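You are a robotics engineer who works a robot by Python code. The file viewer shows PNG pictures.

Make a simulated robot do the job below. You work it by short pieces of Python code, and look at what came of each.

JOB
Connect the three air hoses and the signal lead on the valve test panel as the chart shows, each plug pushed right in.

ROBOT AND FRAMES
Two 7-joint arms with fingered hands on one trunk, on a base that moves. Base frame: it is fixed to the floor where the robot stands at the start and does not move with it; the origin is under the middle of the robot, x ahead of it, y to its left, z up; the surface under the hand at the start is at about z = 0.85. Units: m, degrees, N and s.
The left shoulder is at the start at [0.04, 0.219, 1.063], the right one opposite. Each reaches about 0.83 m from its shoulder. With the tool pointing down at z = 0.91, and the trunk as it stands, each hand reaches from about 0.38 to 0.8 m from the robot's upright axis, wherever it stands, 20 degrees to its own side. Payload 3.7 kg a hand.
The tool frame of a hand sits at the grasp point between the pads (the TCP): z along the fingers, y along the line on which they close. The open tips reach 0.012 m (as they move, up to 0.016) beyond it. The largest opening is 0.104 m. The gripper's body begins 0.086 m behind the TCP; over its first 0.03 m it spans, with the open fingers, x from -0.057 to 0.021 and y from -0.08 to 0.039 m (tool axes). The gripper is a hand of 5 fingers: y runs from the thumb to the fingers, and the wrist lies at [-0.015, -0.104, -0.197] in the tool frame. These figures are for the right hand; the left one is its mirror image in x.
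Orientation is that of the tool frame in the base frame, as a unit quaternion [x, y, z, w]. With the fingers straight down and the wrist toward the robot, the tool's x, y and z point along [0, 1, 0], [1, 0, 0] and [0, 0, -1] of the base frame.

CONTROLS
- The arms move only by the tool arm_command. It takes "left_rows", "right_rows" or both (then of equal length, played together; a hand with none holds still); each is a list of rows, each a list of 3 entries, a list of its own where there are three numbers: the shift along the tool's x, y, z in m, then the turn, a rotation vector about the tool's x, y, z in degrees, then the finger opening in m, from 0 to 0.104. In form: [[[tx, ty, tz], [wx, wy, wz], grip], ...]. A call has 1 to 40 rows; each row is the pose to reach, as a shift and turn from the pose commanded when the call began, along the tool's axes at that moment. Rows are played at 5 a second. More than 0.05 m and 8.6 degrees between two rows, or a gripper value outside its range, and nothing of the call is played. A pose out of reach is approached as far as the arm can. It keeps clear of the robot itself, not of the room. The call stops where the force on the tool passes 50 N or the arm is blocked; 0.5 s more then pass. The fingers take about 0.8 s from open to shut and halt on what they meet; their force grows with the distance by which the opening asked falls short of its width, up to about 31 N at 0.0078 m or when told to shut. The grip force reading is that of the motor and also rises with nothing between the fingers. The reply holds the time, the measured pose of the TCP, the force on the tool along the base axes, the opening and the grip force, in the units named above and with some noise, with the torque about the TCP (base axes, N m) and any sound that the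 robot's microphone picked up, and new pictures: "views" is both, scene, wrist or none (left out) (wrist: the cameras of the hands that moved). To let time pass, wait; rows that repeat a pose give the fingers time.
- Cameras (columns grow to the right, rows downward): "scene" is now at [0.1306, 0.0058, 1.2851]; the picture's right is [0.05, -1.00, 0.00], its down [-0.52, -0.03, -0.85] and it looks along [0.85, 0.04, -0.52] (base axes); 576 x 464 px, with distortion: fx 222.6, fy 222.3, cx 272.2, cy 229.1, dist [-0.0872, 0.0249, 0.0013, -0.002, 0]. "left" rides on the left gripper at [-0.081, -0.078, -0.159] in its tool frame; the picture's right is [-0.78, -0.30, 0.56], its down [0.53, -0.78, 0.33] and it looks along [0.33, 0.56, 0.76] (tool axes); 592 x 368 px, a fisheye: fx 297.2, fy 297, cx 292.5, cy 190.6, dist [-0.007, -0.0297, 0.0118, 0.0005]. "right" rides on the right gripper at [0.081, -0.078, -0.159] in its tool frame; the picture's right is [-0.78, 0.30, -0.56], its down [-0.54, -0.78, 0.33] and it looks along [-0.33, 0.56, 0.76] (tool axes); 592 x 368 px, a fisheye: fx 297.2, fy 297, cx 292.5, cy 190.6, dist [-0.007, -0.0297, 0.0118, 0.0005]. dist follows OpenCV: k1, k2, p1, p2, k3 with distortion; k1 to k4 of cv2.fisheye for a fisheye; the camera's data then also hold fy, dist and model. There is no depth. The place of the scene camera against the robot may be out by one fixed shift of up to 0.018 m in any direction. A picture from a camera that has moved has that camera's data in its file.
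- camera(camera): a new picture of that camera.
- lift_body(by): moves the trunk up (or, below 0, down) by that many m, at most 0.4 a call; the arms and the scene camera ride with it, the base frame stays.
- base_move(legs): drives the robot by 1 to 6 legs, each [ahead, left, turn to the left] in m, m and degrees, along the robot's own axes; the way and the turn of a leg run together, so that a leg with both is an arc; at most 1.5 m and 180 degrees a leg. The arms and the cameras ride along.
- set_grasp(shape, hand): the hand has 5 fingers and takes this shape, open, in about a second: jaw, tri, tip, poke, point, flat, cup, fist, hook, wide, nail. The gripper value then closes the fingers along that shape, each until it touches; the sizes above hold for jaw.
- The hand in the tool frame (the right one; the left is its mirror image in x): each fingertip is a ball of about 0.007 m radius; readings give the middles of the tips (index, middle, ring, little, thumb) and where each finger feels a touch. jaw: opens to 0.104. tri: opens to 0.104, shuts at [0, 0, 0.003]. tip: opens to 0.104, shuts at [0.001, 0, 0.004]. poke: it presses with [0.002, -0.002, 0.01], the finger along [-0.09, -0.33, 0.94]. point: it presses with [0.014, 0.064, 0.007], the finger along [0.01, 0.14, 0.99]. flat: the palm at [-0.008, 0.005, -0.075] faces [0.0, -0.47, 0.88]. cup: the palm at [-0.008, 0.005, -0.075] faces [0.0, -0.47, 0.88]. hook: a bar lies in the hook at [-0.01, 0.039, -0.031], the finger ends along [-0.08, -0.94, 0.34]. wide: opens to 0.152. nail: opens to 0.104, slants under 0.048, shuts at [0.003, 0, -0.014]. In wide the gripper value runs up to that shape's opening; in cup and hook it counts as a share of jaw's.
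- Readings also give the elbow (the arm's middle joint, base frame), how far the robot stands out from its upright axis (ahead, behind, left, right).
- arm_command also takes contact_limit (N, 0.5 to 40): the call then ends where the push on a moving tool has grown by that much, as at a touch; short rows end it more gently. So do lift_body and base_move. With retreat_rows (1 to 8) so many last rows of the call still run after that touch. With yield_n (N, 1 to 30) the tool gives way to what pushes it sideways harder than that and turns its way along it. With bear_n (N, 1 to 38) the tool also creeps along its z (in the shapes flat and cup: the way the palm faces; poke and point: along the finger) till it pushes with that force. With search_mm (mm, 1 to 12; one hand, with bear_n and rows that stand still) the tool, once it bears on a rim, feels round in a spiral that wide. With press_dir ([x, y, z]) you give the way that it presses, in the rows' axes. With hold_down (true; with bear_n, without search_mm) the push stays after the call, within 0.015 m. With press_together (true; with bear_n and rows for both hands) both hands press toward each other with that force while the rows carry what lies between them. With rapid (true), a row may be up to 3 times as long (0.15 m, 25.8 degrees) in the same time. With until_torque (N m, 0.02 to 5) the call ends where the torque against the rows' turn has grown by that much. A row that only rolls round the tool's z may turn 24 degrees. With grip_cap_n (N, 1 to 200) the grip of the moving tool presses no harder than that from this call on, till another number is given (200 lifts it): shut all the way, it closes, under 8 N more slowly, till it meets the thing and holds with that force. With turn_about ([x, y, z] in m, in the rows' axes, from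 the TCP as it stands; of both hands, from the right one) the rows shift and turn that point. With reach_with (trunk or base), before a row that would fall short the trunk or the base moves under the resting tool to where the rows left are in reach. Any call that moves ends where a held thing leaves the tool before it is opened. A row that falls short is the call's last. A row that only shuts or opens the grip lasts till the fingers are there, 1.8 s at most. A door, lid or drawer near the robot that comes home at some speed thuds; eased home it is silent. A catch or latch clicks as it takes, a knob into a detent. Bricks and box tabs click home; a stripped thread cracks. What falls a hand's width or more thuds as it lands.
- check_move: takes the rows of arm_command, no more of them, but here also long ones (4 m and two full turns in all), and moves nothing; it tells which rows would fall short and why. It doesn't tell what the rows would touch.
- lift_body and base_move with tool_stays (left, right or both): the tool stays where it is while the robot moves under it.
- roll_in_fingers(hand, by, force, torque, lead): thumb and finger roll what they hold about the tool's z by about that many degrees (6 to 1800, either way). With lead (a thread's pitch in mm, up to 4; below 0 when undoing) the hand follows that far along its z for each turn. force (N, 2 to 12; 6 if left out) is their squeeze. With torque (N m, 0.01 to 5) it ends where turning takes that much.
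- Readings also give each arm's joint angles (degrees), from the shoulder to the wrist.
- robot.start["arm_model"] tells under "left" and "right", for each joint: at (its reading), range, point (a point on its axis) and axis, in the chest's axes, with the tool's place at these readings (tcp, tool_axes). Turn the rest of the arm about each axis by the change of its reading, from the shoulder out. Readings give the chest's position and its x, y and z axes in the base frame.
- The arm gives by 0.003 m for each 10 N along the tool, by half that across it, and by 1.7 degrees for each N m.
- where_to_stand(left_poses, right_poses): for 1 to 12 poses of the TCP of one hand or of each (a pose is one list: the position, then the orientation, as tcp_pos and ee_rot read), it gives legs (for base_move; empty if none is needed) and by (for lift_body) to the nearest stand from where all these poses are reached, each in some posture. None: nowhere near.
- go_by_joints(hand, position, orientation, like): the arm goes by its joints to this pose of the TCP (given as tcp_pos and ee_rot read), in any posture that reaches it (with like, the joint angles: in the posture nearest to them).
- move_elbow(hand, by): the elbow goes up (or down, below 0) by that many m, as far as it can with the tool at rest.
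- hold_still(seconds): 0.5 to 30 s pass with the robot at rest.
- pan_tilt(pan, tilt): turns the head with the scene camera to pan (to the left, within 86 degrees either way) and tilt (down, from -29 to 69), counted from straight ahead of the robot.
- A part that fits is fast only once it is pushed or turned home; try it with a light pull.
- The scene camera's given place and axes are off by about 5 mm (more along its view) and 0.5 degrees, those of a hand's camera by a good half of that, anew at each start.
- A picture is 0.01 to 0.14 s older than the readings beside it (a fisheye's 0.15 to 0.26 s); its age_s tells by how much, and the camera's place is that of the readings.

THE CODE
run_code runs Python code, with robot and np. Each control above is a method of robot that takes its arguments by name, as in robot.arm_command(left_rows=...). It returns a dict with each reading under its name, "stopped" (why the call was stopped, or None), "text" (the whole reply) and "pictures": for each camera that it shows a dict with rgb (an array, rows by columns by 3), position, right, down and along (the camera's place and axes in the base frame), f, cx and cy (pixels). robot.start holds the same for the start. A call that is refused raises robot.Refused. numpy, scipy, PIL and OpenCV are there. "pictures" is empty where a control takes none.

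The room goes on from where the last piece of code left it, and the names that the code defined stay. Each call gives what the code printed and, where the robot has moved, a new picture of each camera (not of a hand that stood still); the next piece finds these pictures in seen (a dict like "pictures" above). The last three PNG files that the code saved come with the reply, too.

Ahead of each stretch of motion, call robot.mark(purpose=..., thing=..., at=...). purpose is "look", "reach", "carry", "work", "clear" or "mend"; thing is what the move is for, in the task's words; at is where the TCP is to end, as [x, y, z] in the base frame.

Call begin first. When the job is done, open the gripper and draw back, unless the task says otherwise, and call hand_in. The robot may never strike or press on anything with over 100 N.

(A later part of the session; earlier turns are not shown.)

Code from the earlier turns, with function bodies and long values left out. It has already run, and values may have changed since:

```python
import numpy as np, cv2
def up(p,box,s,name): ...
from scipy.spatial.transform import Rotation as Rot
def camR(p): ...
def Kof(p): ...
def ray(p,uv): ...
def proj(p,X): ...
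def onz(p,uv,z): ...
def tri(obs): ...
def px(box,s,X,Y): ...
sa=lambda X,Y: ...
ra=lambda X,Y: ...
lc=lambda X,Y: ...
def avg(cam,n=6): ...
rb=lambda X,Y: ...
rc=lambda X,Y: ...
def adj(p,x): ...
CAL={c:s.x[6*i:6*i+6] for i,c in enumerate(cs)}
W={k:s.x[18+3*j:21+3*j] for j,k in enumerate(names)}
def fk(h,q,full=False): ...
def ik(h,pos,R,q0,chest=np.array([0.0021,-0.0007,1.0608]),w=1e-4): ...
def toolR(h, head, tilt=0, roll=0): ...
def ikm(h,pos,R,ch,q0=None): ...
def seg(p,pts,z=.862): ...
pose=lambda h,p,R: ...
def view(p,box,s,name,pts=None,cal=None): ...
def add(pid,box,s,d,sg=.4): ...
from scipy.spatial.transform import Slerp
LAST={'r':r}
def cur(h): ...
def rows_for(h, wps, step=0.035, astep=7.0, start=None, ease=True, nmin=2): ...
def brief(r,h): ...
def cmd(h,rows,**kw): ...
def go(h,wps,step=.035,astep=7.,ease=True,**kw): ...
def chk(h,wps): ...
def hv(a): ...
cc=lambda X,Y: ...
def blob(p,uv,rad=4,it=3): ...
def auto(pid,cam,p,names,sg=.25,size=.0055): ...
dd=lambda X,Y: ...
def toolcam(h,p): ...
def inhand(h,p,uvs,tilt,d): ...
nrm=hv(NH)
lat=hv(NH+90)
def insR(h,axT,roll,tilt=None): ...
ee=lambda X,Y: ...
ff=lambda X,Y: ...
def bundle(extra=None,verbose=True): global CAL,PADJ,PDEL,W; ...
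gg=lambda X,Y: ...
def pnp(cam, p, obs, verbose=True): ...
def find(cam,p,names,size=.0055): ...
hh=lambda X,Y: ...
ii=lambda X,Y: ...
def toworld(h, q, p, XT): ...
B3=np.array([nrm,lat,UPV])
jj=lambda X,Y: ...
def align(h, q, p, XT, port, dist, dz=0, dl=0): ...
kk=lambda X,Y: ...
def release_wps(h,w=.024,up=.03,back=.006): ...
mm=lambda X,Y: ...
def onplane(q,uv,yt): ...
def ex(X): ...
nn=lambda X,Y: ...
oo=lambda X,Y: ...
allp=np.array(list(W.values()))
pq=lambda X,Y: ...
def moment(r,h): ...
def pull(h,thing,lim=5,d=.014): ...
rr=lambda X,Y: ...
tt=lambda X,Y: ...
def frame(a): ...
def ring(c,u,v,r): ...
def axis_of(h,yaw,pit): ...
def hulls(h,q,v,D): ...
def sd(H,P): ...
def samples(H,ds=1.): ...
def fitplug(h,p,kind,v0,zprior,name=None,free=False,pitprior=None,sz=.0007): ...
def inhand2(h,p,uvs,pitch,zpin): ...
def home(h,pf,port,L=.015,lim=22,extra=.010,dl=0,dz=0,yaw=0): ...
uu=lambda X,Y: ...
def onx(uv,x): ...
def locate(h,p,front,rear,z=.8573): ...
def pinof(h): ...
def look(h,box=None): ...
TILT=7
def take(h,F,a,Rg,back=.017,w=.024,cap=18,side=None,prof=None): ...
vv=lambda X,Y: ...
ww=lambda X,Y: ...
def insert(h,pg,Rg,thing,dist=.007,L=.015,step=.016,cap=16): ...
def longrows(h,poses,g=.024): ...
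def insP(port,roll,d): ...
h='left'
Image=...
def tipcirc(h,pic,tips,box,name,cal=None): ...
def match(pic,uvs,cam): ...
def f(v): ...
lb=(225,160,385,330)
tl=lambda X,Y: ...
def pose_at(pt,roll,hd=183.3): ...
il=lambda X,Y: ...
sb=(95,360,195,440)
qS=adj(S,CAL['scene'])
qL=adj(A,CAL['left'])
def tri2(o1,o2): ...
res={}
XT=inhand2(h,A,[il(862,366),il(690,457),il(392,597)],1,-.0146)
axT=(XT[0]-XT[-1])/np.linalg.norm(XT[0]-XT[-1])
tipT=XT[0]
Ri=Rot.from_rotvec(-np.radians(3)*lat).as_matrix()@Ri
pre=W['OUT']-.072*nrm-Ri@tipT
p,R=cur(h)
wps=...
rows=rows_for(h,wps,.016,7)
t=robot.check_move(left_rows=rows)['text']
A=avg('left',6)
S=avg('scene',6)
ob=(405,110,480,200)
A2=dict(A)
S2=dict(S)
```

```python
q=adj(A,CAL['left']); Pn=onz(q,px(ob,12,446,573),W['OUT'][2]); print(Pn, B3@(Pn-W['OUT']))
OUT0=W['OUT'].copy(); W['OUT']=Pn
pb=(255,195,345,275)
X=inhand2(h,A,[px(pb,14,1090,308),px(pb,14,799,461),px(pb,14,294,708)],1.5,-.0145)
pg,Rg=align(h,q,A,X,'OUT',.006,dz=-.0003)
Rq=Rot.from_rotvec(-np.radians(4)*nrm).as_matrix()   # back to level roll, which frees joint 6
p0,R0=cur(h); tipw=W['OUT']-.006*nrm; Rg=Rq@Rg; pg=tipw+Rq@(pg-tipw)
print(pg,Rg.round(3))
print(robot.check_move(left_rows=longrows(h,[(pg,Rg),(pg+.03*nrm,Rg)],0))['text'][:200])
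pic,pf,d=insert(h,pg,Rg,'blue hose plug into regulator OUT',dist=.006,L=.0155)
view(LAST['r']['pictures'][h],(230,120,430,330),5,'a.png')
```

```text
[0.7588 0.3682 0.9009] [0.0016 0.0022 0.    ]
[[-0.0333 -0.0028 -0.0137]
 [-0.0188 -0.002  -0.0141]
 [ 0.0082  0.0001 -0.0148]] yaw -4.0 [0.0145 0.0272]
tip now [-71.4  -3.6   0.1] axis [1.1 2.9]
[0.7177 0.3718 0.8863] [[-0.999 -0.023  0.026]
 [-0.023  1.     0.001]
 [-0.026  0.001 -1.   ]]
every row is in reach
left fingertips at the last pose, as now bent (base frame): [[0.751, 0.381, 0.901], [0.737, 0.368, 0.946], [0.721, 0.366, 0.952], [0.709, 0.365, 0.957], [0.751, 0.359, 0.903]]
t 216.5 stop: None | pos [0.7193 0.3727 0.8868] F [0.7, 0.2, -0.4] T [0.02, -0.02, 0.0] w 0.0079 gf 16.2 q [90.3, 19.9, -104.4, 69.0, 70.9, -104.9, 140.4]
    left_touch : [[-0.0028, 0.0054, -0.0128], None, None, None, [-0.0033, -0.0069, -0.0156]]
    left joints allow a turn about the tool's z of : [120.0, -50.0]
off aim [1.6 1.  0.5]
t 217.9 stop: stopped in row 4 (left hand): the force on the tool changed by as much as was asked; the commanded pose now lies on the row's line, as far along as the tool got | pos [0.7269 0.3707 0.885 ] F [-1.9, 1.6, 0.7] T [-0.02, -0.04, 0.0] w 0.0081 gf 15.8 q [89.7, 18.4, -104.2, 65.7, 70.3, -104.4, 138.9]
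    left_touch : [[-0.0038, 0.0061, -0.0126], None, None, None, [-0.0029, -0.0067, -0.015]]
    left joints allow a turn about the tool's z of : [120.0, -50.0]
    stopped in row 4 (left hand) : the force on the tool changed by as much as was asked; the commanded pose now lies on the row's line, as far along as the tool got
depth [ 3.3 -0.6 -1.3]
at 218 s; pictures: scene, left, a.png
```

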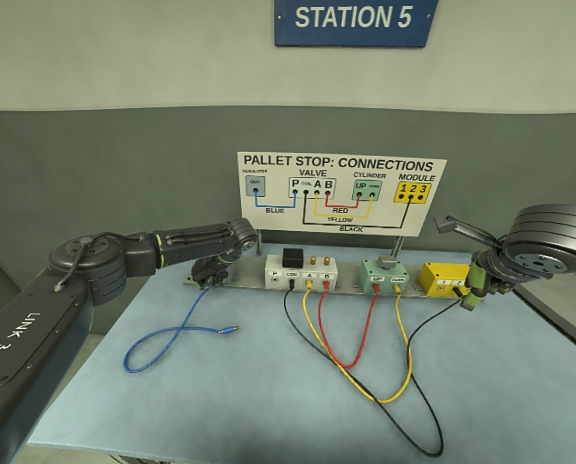

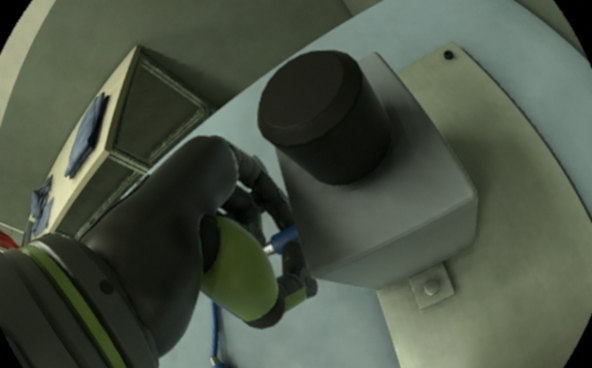

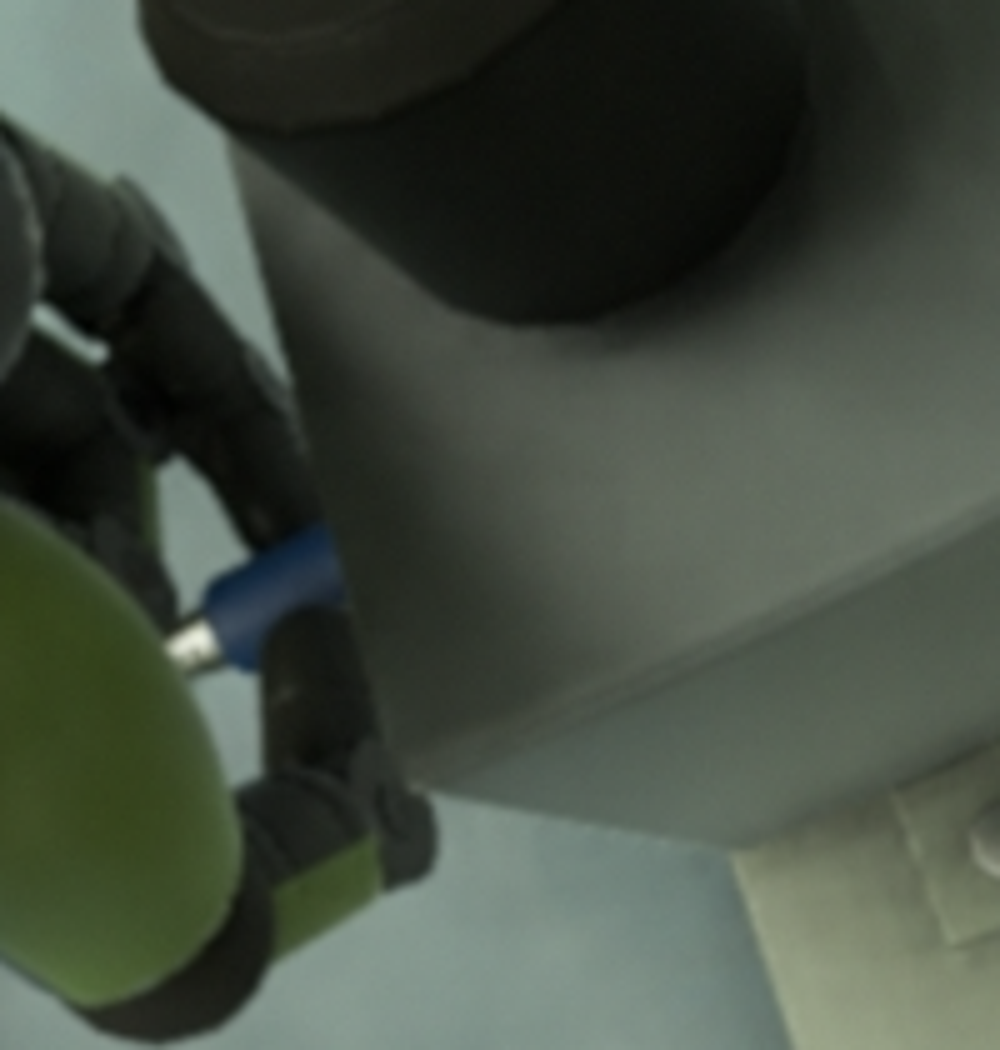

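```python
p,R=cur(h); off=.0016*lat+np.array([0,0,.0011])
r=go(h,[(p+off+.001*nrm,R,0),(p+off+.013*nrm,R,0)],step=.0025,ease=False,contact_limit=4,views='wrist')
d=B3@(np.array(r[h+'_tcp_pos'])-pf); print('depth',np.round(1000*d,1))
view(r['pictures'][h],(230,120,430,330),5,'a.png')
```

```text
t 219.3 stop: stopped in row 4 (left hand): the force on the tool changed by as much as was asked; the commanded pose now lies on the row's line, as far along as the tool got | pos [0.726  0.3713 0.8867] F [-2.7, -0.6, -0.6] T [-0.04, -0.02, -0.01] w 0.0081 gf 16.3 q [89.7, 18.5, -104.0, 65.7, 70.2, -104.5, 138.6]
    left_touch : [[-0.0028, 0.0062, -0.0129], None, None, None, [-0.0029, -0.0069, -0.0143]]
    left joints allow a turn about the tool's z of : [120.0, -40.0]
    stopped in row 4 (left hand) : the force on the tool changed by as much as was asked; the commanded pose now lies on the row's line, as far along as the tool got
depth [ 2.3 -0.1  0.4]
at 219 s; pictures: scene, a.png
```

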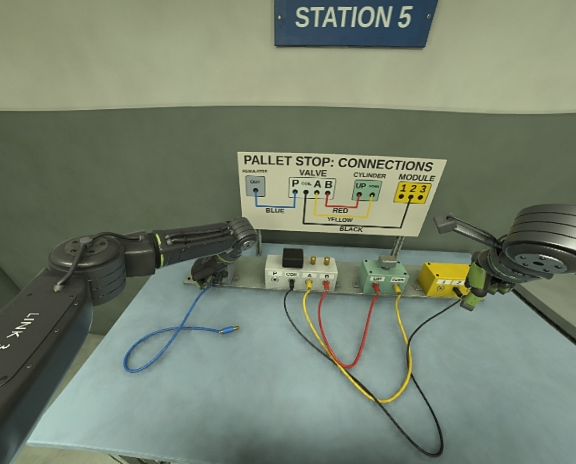

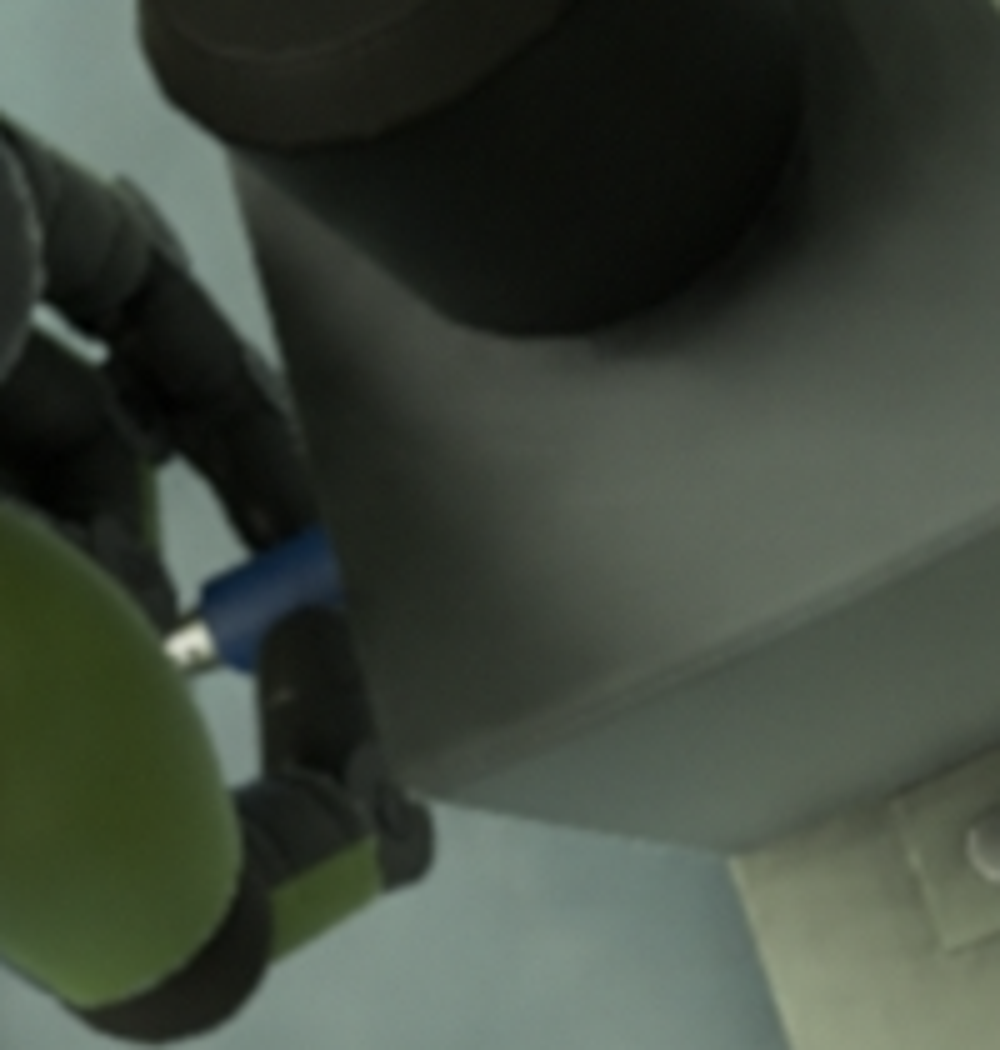

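```python
A1=A; S1=avg('scene',8); A3=avg('left',4)
S2=dict(S1); S2['rgb']=np.clip(255*(np.array(S1['rgb'])/255.)**.6,0,255).astype(np.uint8)
q3=adj(A3,CAL['left']); Xw=toworld(h,q3,A3,X); print(np.round(1000*(Xw-W['OUT'])@B3.T,1))
view(S2,(195,255,235,295),28,'a.png',np.vstack([Xw,W['OUT'],OUT0]),CAL['scene'])
view(A3,(240,20,520,330),4,'b.png',np.vstack([allp,Xw,W['OUT']]),CAL['left'])
view(A1,(370,0,592,270),5,'c.png')
```

```text
[[  0.9  -0.3   0.7]
 [-13.6  -0.5   0.7]
 [-40.7  -0.4   0.8]]
at 219 s; pictures: a.png, b.png, c.png
```

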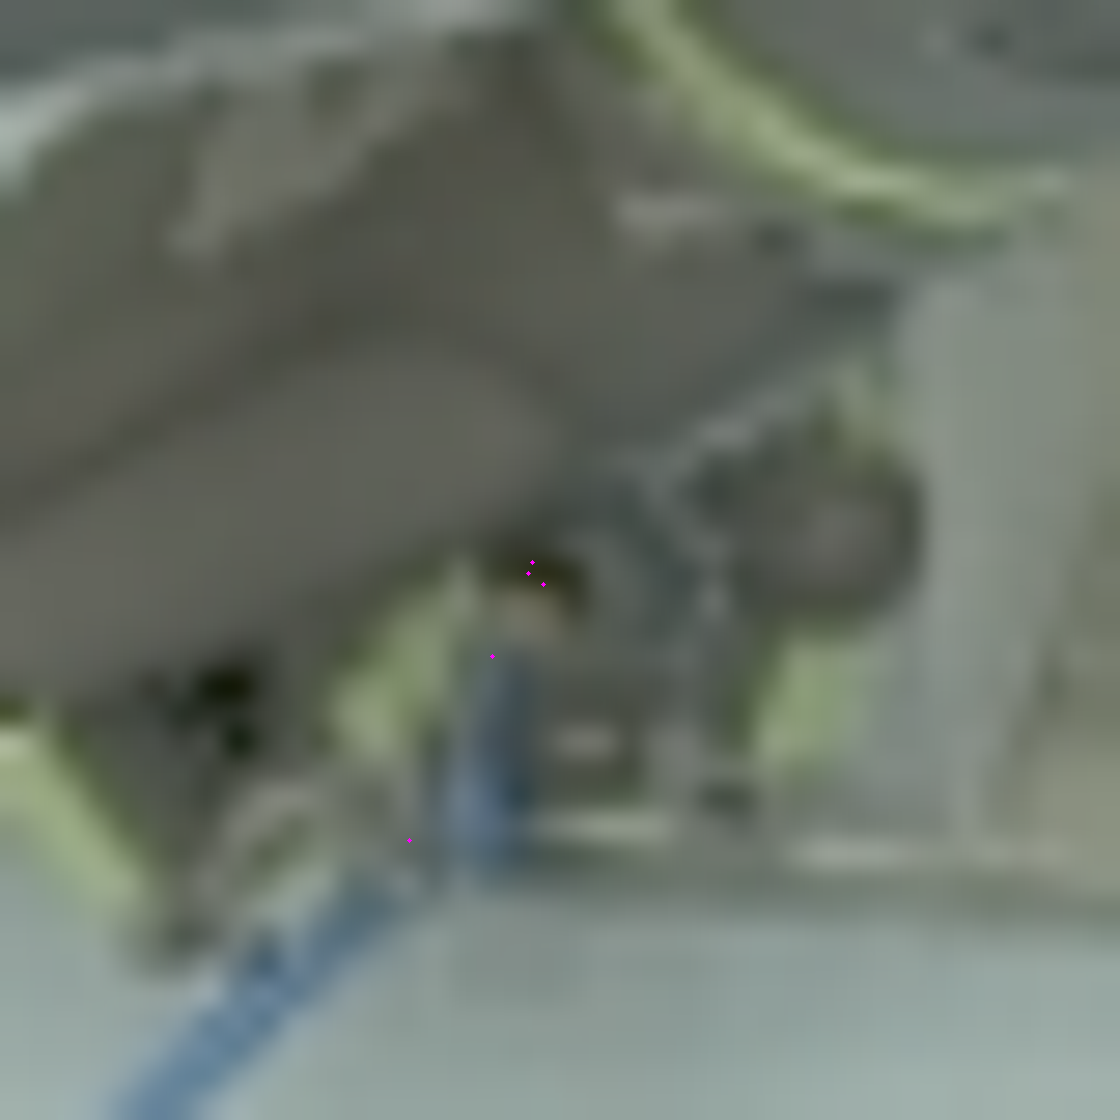

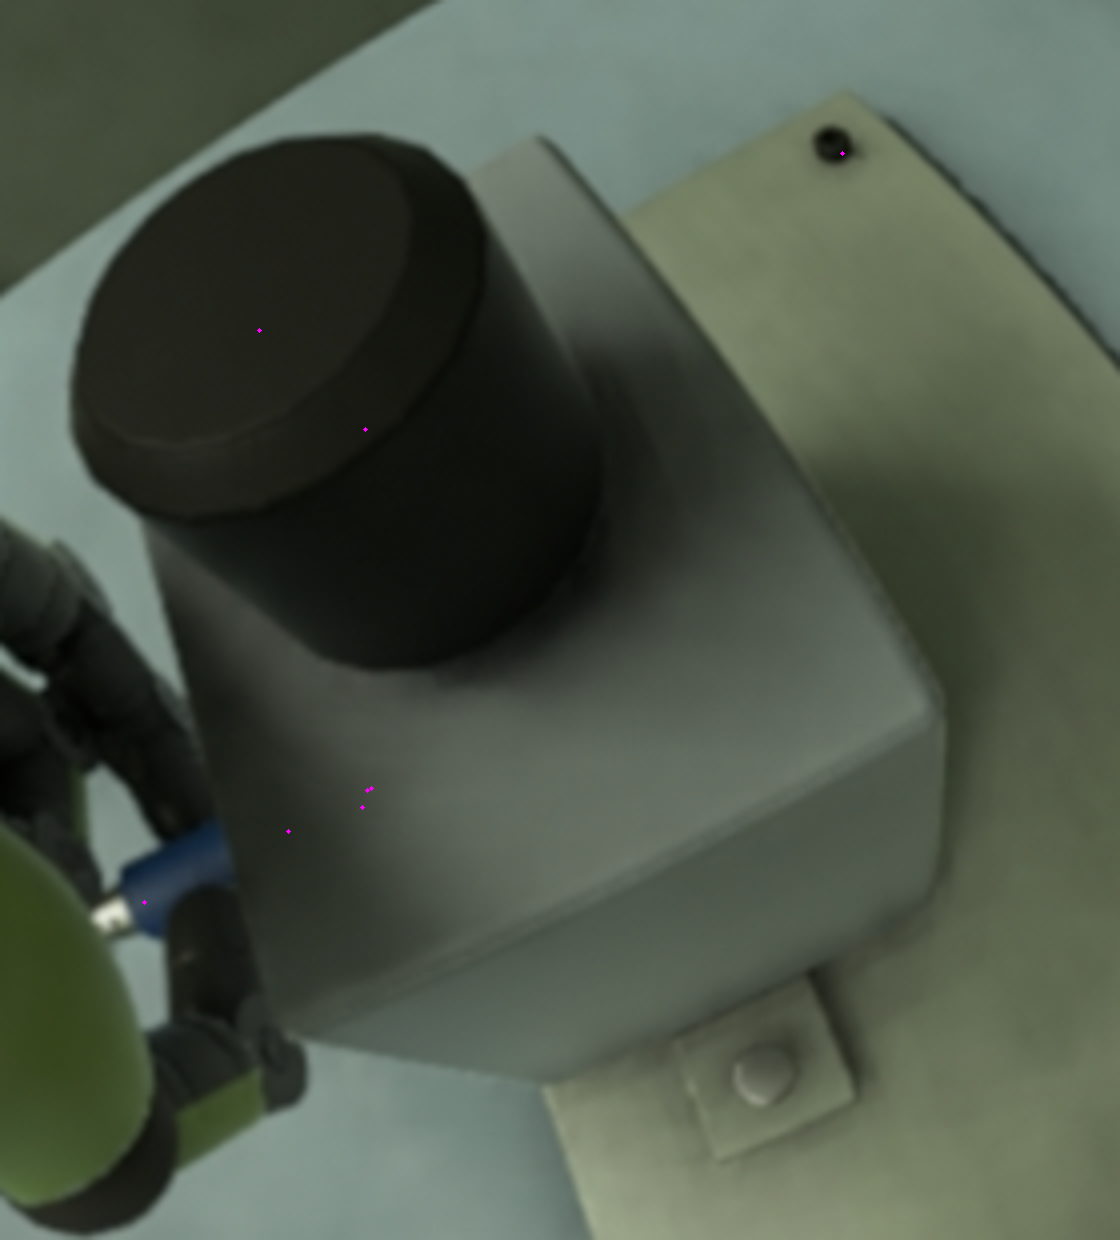

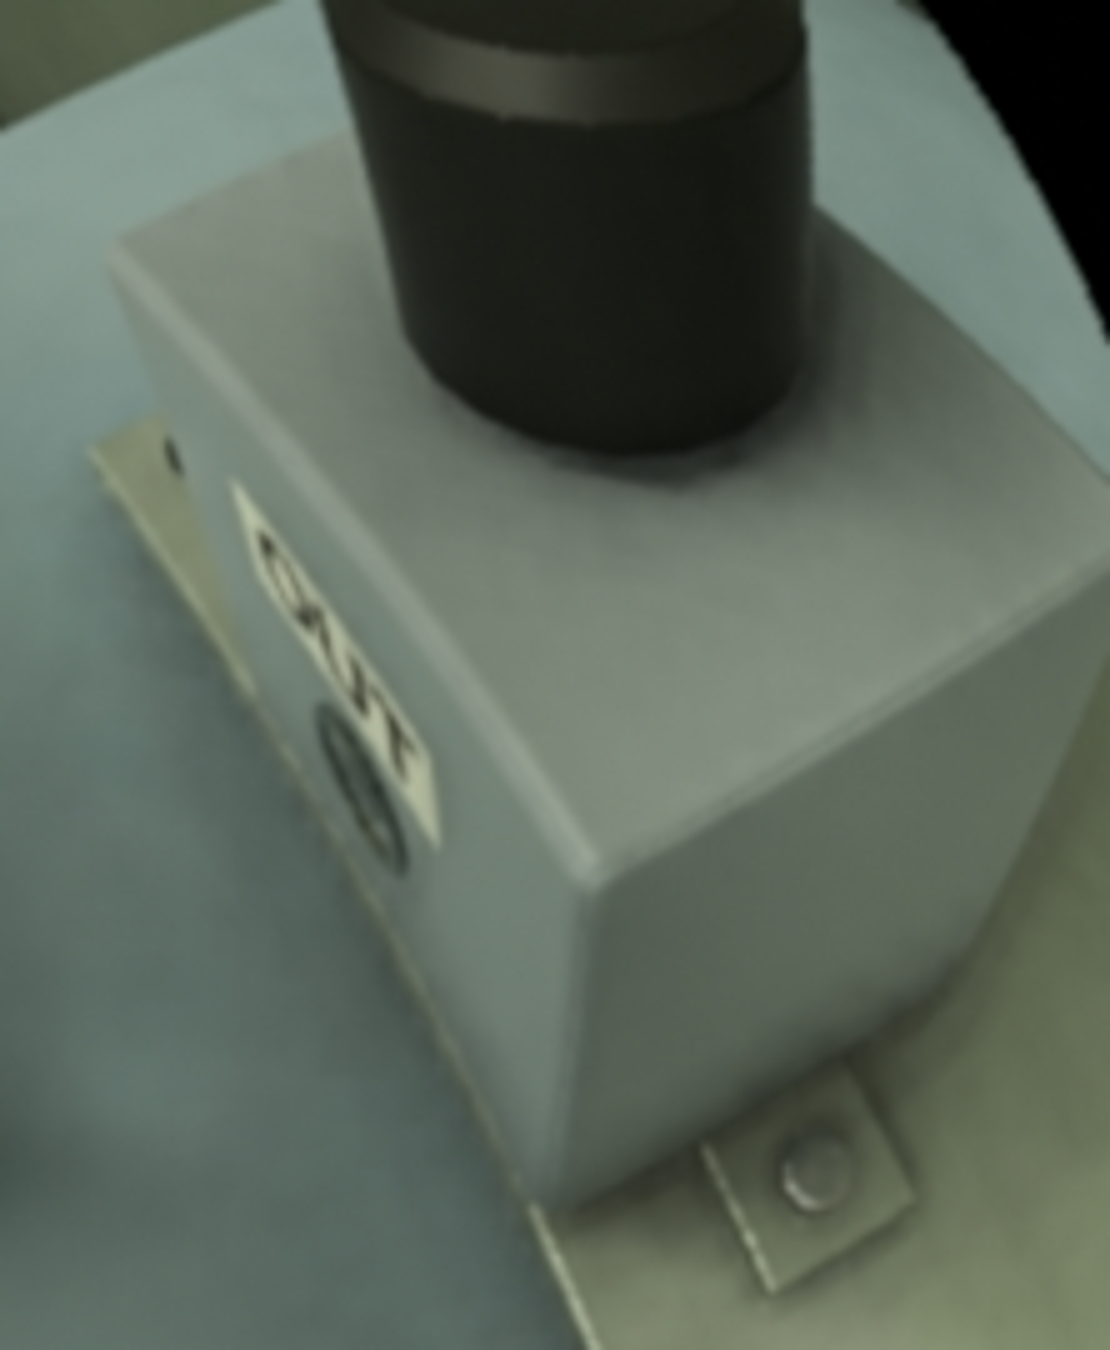

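```python
cb=(370,0,592,270); db=(240,20,520,330); q1=adj(A1,CAL['left']); qS=adj(S1,CAL['scene'])
prs={'screw':((817,1170),(765,1073)),'bc1':((772,1292),(722,1160)),'bc2':((915,1197),(856,1096)),'bc3':((703,1147),(678,1047)),'nearTop':((597,872),(288,1030)),'foot':((535,1208),(546,1085))}
T={}
for k,(u1,u3) in prs.items():
    T[k],e=tri([(q1,px(cb,5,*u1)),(q3,px(db,4,*u3))]); print(k,np.round(1000*B3@(T[k]-W['OUT']),1),T[k].round(4),e)
zt=T['nearTop'][2]
for nm,qq,uv in (('farTop',q1,px(cb,5,112,252)),('farBack',q3,px(db,4,542,136)),('nearBack',q3,px(db,4,935,705))):
    print(nm,np.round(1000*B3@(onz(qq,uv,zt)-W['OUT']),1))
print('pl2',onz(q3,px(db,4,833,145),W['pl2'][2])-W['pl2'],W['pl2'],W['pl1'])
# plug outline as predicted in the scene picture, for three pitches
import cv2
ims=[]
for pitch in (-6,1.5,8):
    Xp=toworld(h,q3,A3,inhand2(h,A3,[px(pb,14,1090,308),px(pb,14,799,461),px(pb,14,294,708)],pitch,-.0145))
    ax=(Xp[0]-Xp[2])/np.linalg.norm(Xp[0]-Xp[2]); e1=np.cross(ax,[0,0,1]); e1/=np.linalg.norm(e1); e2=np.cross(ax,e1); th=np.linspace(0,2*np.pi,30)[:,None]
    box=(200,265,225,295); im=cv2.resize(np.array(S2['rgb'])[box[1]:box[3],box[0]:box[2]].astype(np.uint8),None,fx=20,fy=20,interpolation=cv2.INTER_CUBIC)
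    for c_,rad,col in ((Xp[0],.004,(255,255,0)),(Xp[1],.0075,(255,0,255)),(Xp[2],.0075,(255,0,255)),(Xp[2]-.011*ax,.003,(0,255,0)),(W['OUT'],.011,(255,0,0))):
        U=(proj(qS,c_+rad*(np.cos(th)*e1+np.sin(th)*e2))-np.array(box[:2])+.5)*20; cv2.polylines(im,[U.astype(np.int32)],True,col,1)
    ims.append(im); print(pitch,np.round(1000*B3@(Xp[0]-W['OUT']),1))
Image.fromarray(np.hstack(ims)).save('a.png')
```

```text
screw [ 34.7 -57.1 -28.5] [0.7907 0.3095 0.8724] [array([-0.1, -0.2]), array([0.1, 0.2])]
bc1 [ 23.9 -66.5 -32.3] [0.7795 0.3007 0.8687] [array([-0.2, -0.3]), array([0.2, 0.3])]
bc2 [ 45.9 -66.1 -30.3] [0.8015 0.3    0.8706] [array([-0.2, -0.4]), array([0.2, 0.4])]
bc3 [ 23.5 -47.2 -31.4] [0.78   0.3199 0.8695] [array([0.2, 0.3]), array([-0.2, -0.3])]
nearTop [  2.3 -44.4  50.6] [0.7589 0.3238 0.9516] [array([-0.4, -0.6]), array([0.4, 0.6])]
foot [  1.3 -43.7 -34. ] [0.758  0.3245 0.8669] [array([0.5, 0.8]), array([-0.5, -0.8])]
farTop [ 1.3 39.2 50.6]
farBack [67.4 41.2 50.6]
nearBack [ 67.4 -43.5  50.6]
pl2 [0.0001 0.0033 0.    ] [0.8972 0.4553 0.8632] [0.7769 0.4603 0.8642]
[[-0.0346 -0.0049 -0.0178]
 [-0.0198 -0.0031 -0.0163]
 [ 0.0092  0.001  -0.0132]] yaw -7.6 [0.0151 0.0294]
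-6 [ 2.3 -2.4  4.8]
[[-0.0333 -0.0028 -0.0137]
 [-0.0188 -0.002  -0.0141]
 [ 0.0082  0.0001 -0.0148]] yaw -4.0 [0.0145 0.0272]
1.5 [ 0.9 -0.3  0.7]
[[-0.0322 -0.0011 -0.0104]
 [-0.0181 -0.0011 -0.0124]
 [ 0.0075 -0.0005 -0.016 ]] yaw -0.8 [0.0143 0.0259]
8 [-0.2  1.4 -2.6]
at 219 s; pictures: a.png
```

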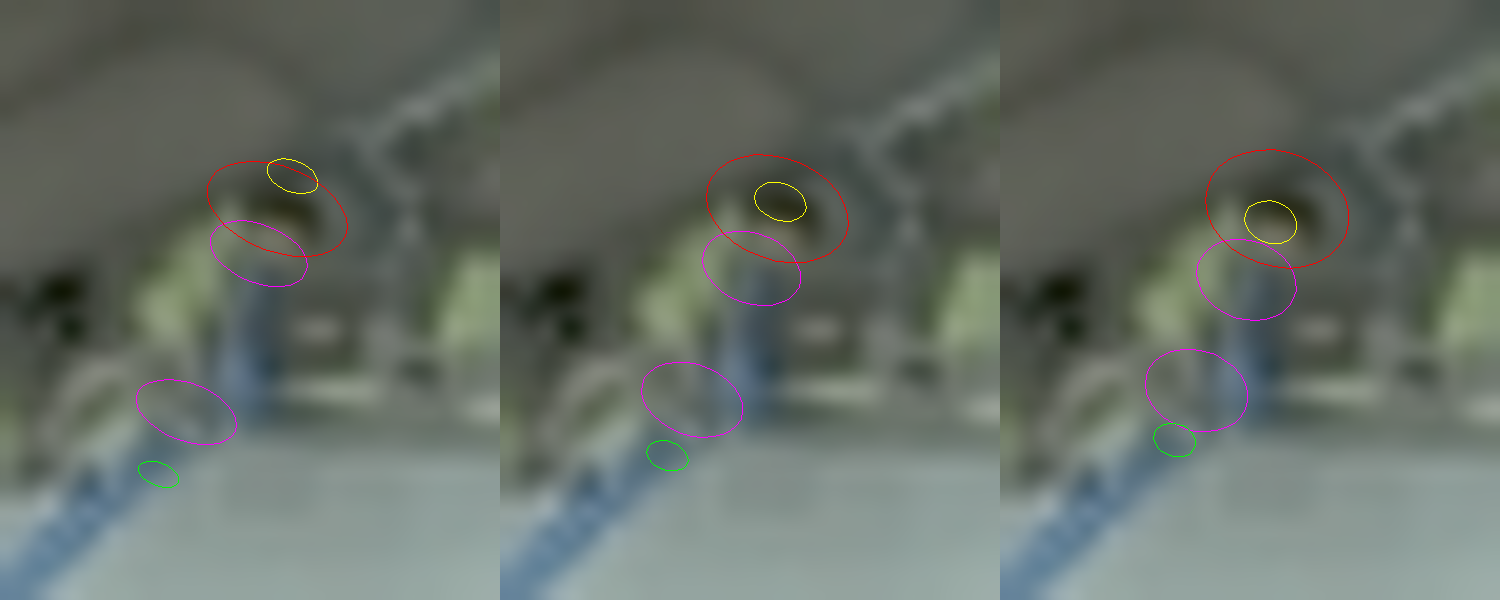

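```python
p,R=cur(h)
r=cmd(h,[[[0,0,0],[0,0,0],0.]]*5,bear_n=9,search_mm=4,press_dir=(R.T@nrm).tolist(),grip_cap_n=22,views='wrist')
d=B3@(np.array(r[h+'_tcp_pos'])-pf); print('depth',np.round(1000*d,1),r[h+'_fingertips'])
view(r['pictures'][h],(230,120,430,330),5,'a.png')
```

```text
t 227.0 stop: stopped in row 5 (left hand): it sank and bears again, or is held from two sides; the commanded pose is now the measured one | pos [0.735  0.3695 0.8872] F [-4.4, 1.4, 0.6] T [-0.02, -0.07, -0.02] w 0.0073 gf 22.2 q [89.3, 18.3, -102.9, 65.3, 68.2, -103.7, 139.1]
    left_mean force : [-4.0, 0.3, 0.03]
    left_touch : [[-0.0036, 0.0054, -0.0128], None, None, None, [-0.0032, -0.0072, -0.0132]]
    right_mean force : [0.04, 0.01, 0.03]
    left joints allow a turn about the tool's z of : [120.0, -40.0]
    the left tool went since the first touch : [0.008, -0.0017, 0.0012]
    stopped in row 5 (left hand) : it sank and bears again, or is held from two sides; the commanded pose is now the measured one
depth [11.4 -1.5  0.9] [[-0.0044, 0.0099, -0.0142], [0.009, -0.0014, -0.0596], [0.0251, -0.0036, -0.0663], [0.0376, -0.0052, -0.0709], [-0.0034, -0.0115, -0.0159]]
at 227 s; pictures: scene, left, a.png
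```

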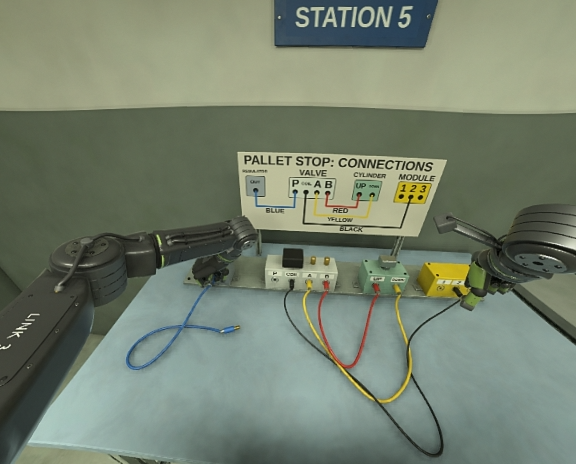

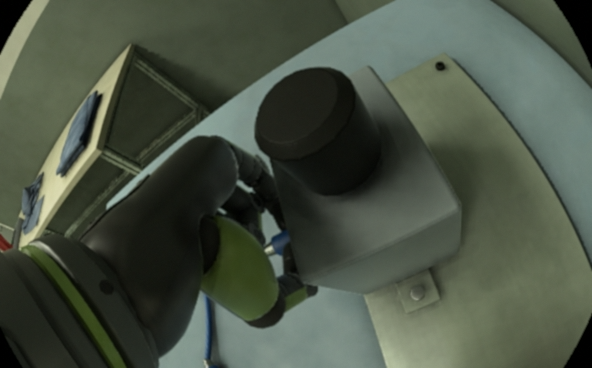

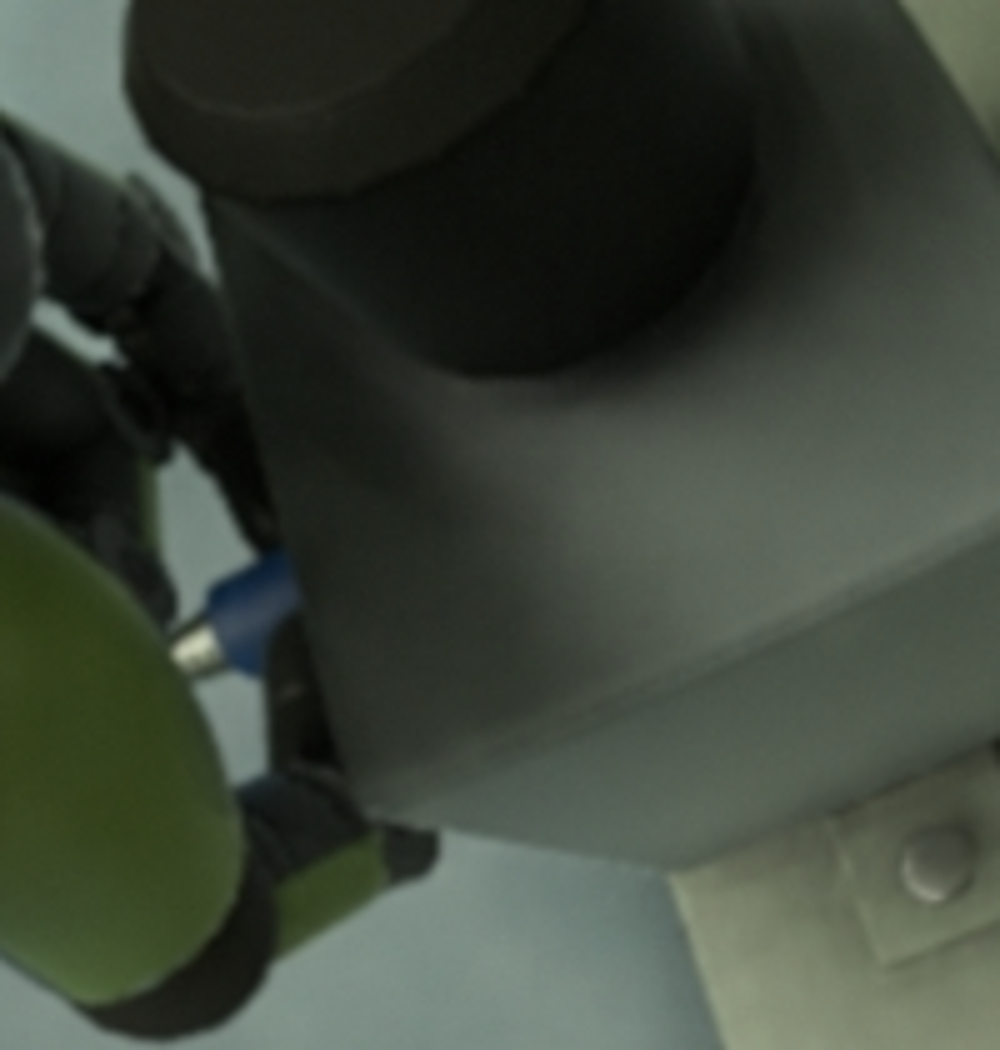

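```python
def home2(h,pf,port,L,lim=24,extra=.012,dl=0,dz=0,yaw=0,tilt=0):
    p,R=cur(h); rem=L-nrm@(p-pf); pin=pinof(h)
    Rn=Rot.from_rotvec(-np.radians(tilt)*lat).as_matrix()@Rot.from_rotvec([0,0,np.radians(yaw)]).as_matrix()@R
    r=go(h,[(p+(rem+extra)*nrm+dl*lat+[0,0,dz]+(R-Rn)@pin,Rn,0)],step=.004,ease=False,contact_limit=lim,grip_cap_n=200,views='wrist')
    p,R=cur(h); print('depth',np.round(1000*B3@(p-pf),1),'M',moment(r,h),'pinch',B3@(p+R@pin-W[port])); return r
r=home2(h,pf,'OUT',L=.0172,lim=21,extra=.011,dl=.0003,yaw=1.5,tilt=3.5)
print(r[h+'_fingertips'])
view(r['pictures'][h],(230,120,430,330),5,'a.png')
```

```text
t 228.5 stop: None | pos [0.7475 0.37   0.8874] F [-19.9, 1.7, -0.6] T [0.0, -0.26, 0.07] w 0.0065 gf 30.8 q [88.7, 17.3, -102.7, 62.8, 66.4, -102.0, 140.8]
    left_touch : [[-0.0018, 0.0073, -0.0119], None, None, None, [-0.0009, -0.0066, -0.013]]
    left joints allow a turn about the tool's z of : [120.0, -40.0]
    heard : snap
depth [23.9 -0.4  1.1] M [0.0231 0.0361 0.0843] pinch [-0.01    0.0005  0.0013]
[[-0.0024, 0.0112, -0.0128], [0.009, -0.0014, -0.0596], [0.0251, -0.0036, -0.0663], [0.0376, -0.0052, -0.0709], [0.0004, -0.0113, -0.0157]]
at 229 s; pictures: scene, left, a.png
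```

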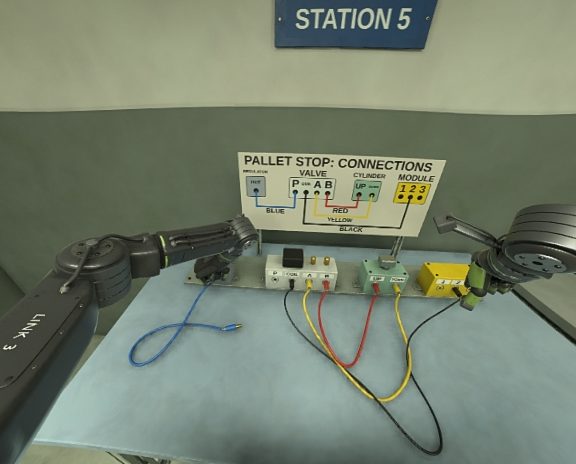

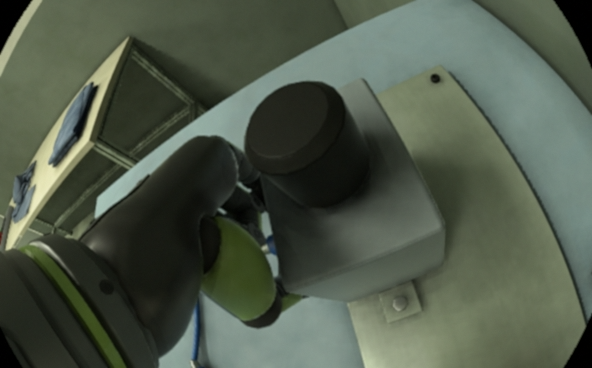

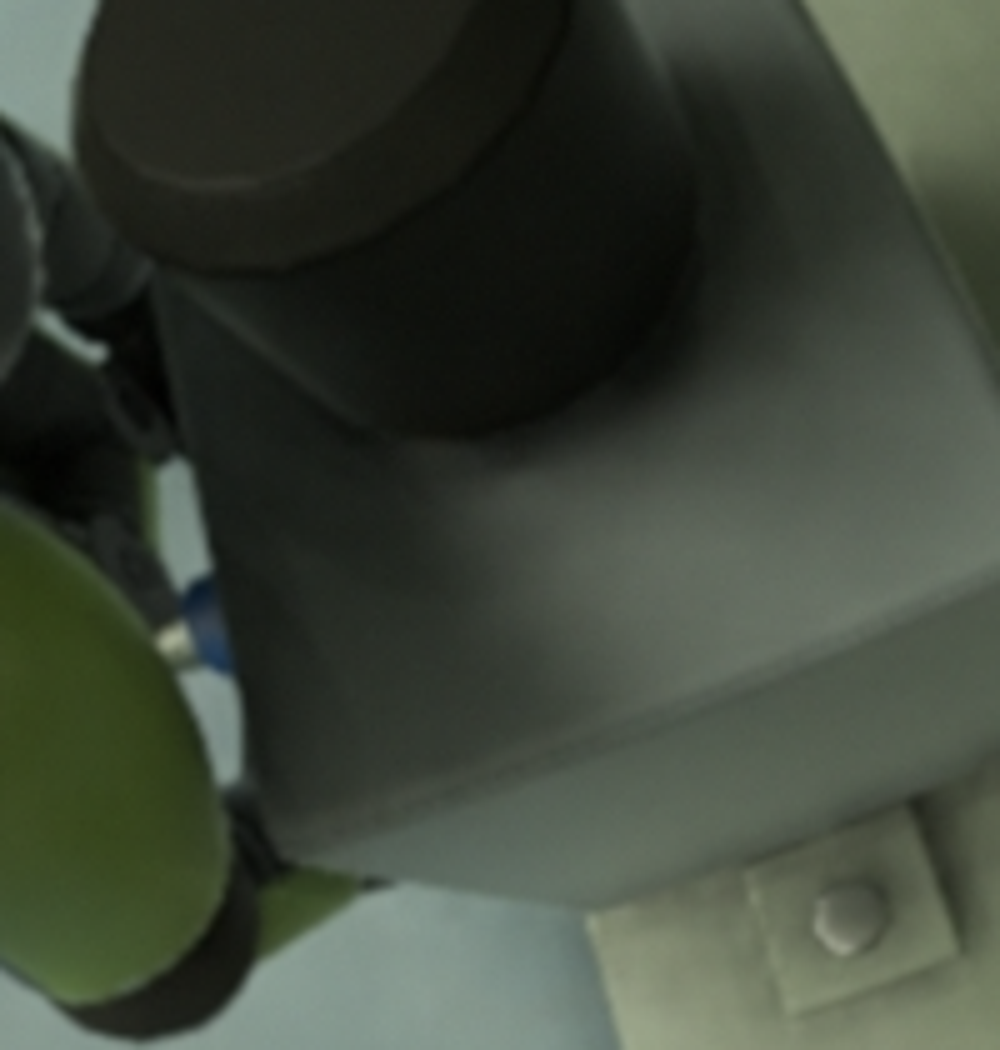

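```python
r=pull(h,'blue hose plug in regulator OUT',d=.017,lim=5)
print(r[h+'_fingertips'])
S=avg('scene',5); view(S,(210,310,260,345),22,'a.png'); view(S,(110,255,310,385),6,'b.png')
```

```text
t 230.7 stop: stopped in row 8 (left hand): the force on the tool changed by as much as was asked; the commanded pose now lies on the row's line, as far along as the tool got | pos [0.7443 0.3694 0.8877] F [1.2, 2.8, -0.3] T [-0.03, -0.01, -0.02] w 0.0061 gf 31.2 q [88.8, 18.6, -102.2, 65.9, 66.1, -102.6, 142.4]
    left_touch : [[-0.0019, 0.0056, -0.0123], None, None, None, [-0.0028, -0.0053, -0.0133]]
    left joints allow a turn about the tool's z of : [120.0, -50.0]
    stopped in row 8 (left hand) : the force on the tool changed by as much as was asked; the commanded pose now lies on the row's line, as far along as the tool got
moved [-3.2 -0.8  0.3]
[[-0.0024, 0.0112, -0.0128], [0.009, -0.0014, -0.0596], [0.0251, -0.0036, -0.0663], [0.0376, -0.0052, -0.0709], [-0.0017, -0.011, -0.0162]]
at 231 s; pictures: scene, a.png, b.png
```

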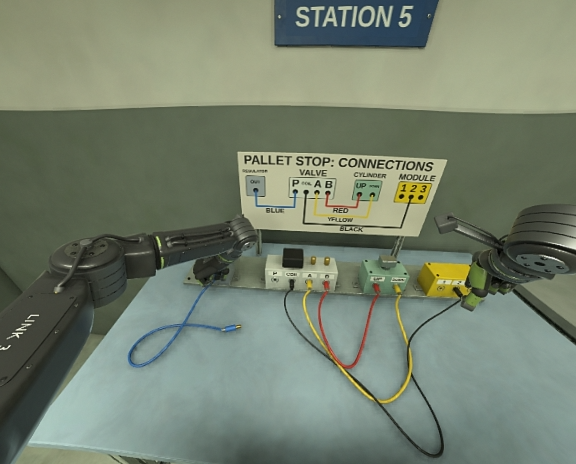

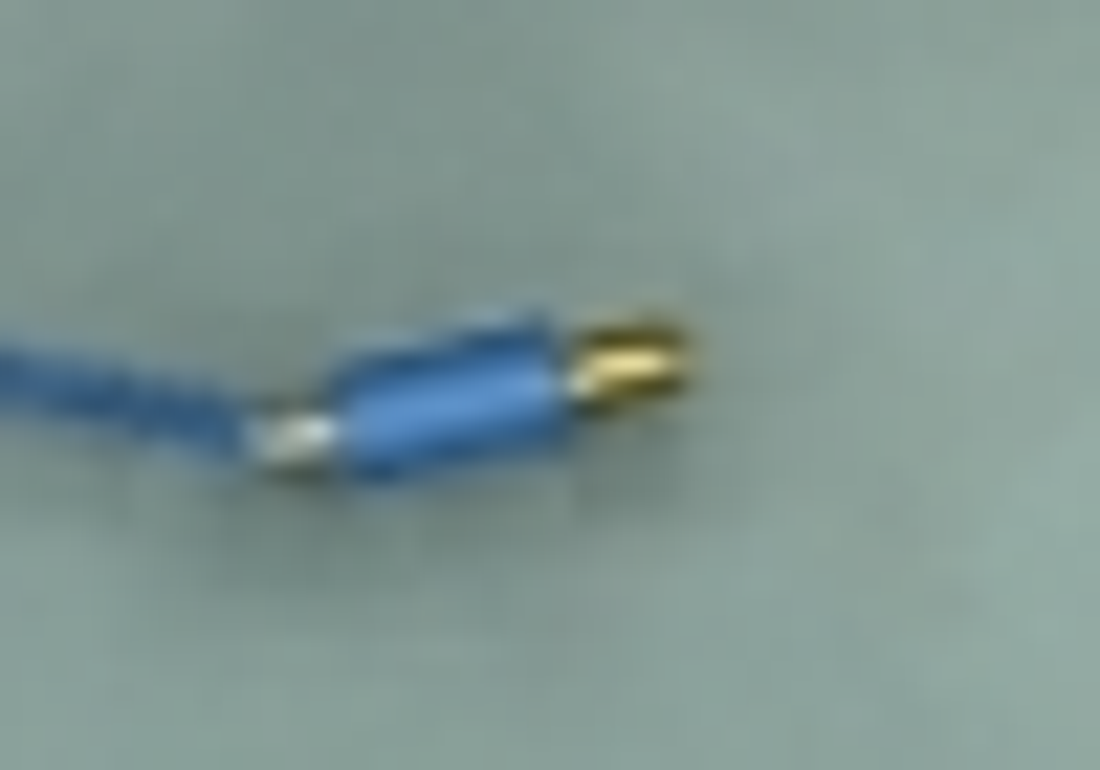

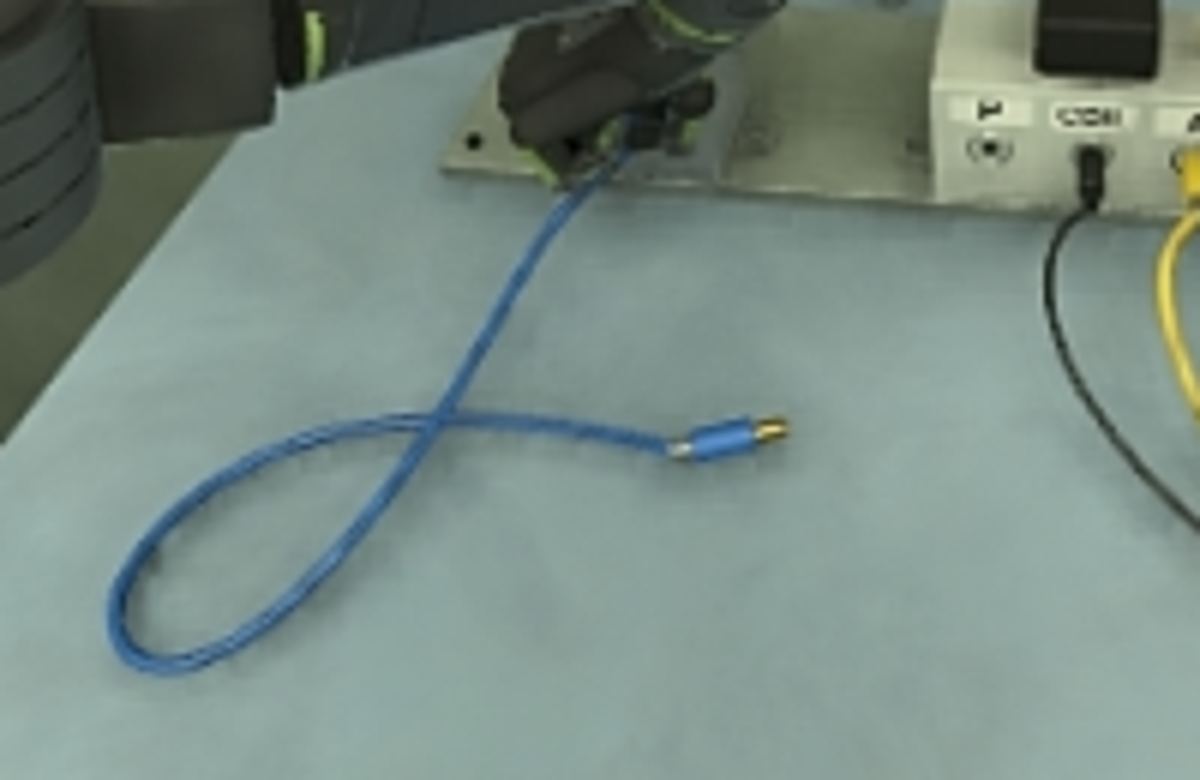

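```python
fb=(210,310,260,345)
F,a,hd=locate('scene',S,px(fb,22,562,378),px(fb,22,340,420))
Rg=toolR(h,hd,TILT,2); grasp=F-.016*a-Rg@pinof(h)
w1,w2=release_wps(h,w=.024,up=.028,back=.016)
w1=[(w1[0][0]-.003*nrm+.0008*lat,w1[0][1],.024)]
robot.mark(purpose='clear',thing='blue hose plug in regulator OUT',at=w2[0].tolist())
r=go(h,w1,ease=False,grip_cap_n=16)
if not r['stopped'] and r[h+'_grip_width']>.019 and np.linalg.norm(r[h+'_contact_force'])<2.5:
    p,R=cur(h)
    Rm=Slerp([0,1],Rot.from_matrix([R,Rg]))(.45).as_matrix()
    rows=rows_for(h,[w2,(np.array([.675,.335,.917]),Rm,.024),(grasp+[0,0,.034],Rg,.024)],.02,7)
    t=robot.check_move(left_rows=rows)['text']; print(len(rows),t[:200])
    if t.startswith('every'):
        robot.mark(purpose='reach',thing='other blue hose plug',at=grasp.tolist())
        r=cmd(h,rows)
        A=avg('left',4); view(A,lb,8,'a.png'); view(A,(0,0,592,368),2,'b.png',allp,CAL['left'])
```

```text
front [0.6159 0.2798 0.8573] len 0.025923139426535124 heading -74.19969773733297
t 232.2 stop: None | pos [0.742  0.3697 0.888 ] F [-0.6, 0.1, 0.0] T [-0.02, 0.0, -0.01] w 0.0247 gf 0.0 q [88.8, 19.0, -102.2, 66.6, 66.1, -102.7, 142.7]
    left joints allow a turn about the tool's z of : [120.0, -50.0]
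15 every row is in reach
left fingertips at the last pose, as now bent (base frame): [[0.632, 0.302, 0.892], [0.604, 0.309, 0.924], [0.597, 0.325, 0.931], [0.593, 0.337, 0.937], [0.594, 0.291, 0.892]]
t 236.2 stop: None | pos [0.6135 0.296  0.8785] F [0.5, 1.1, -0.4] T [-0.01, 0.01, 0.01] w 0.0242 gf 0.1 q [94.1, 41.7, -111.9, 123.6, 41.2, -76.8, 112.6]
    left joints allow a turn about the tool's z of : [60.0, -80.0]
at 236 s; pictures: scene, left, a.png, b.png
```

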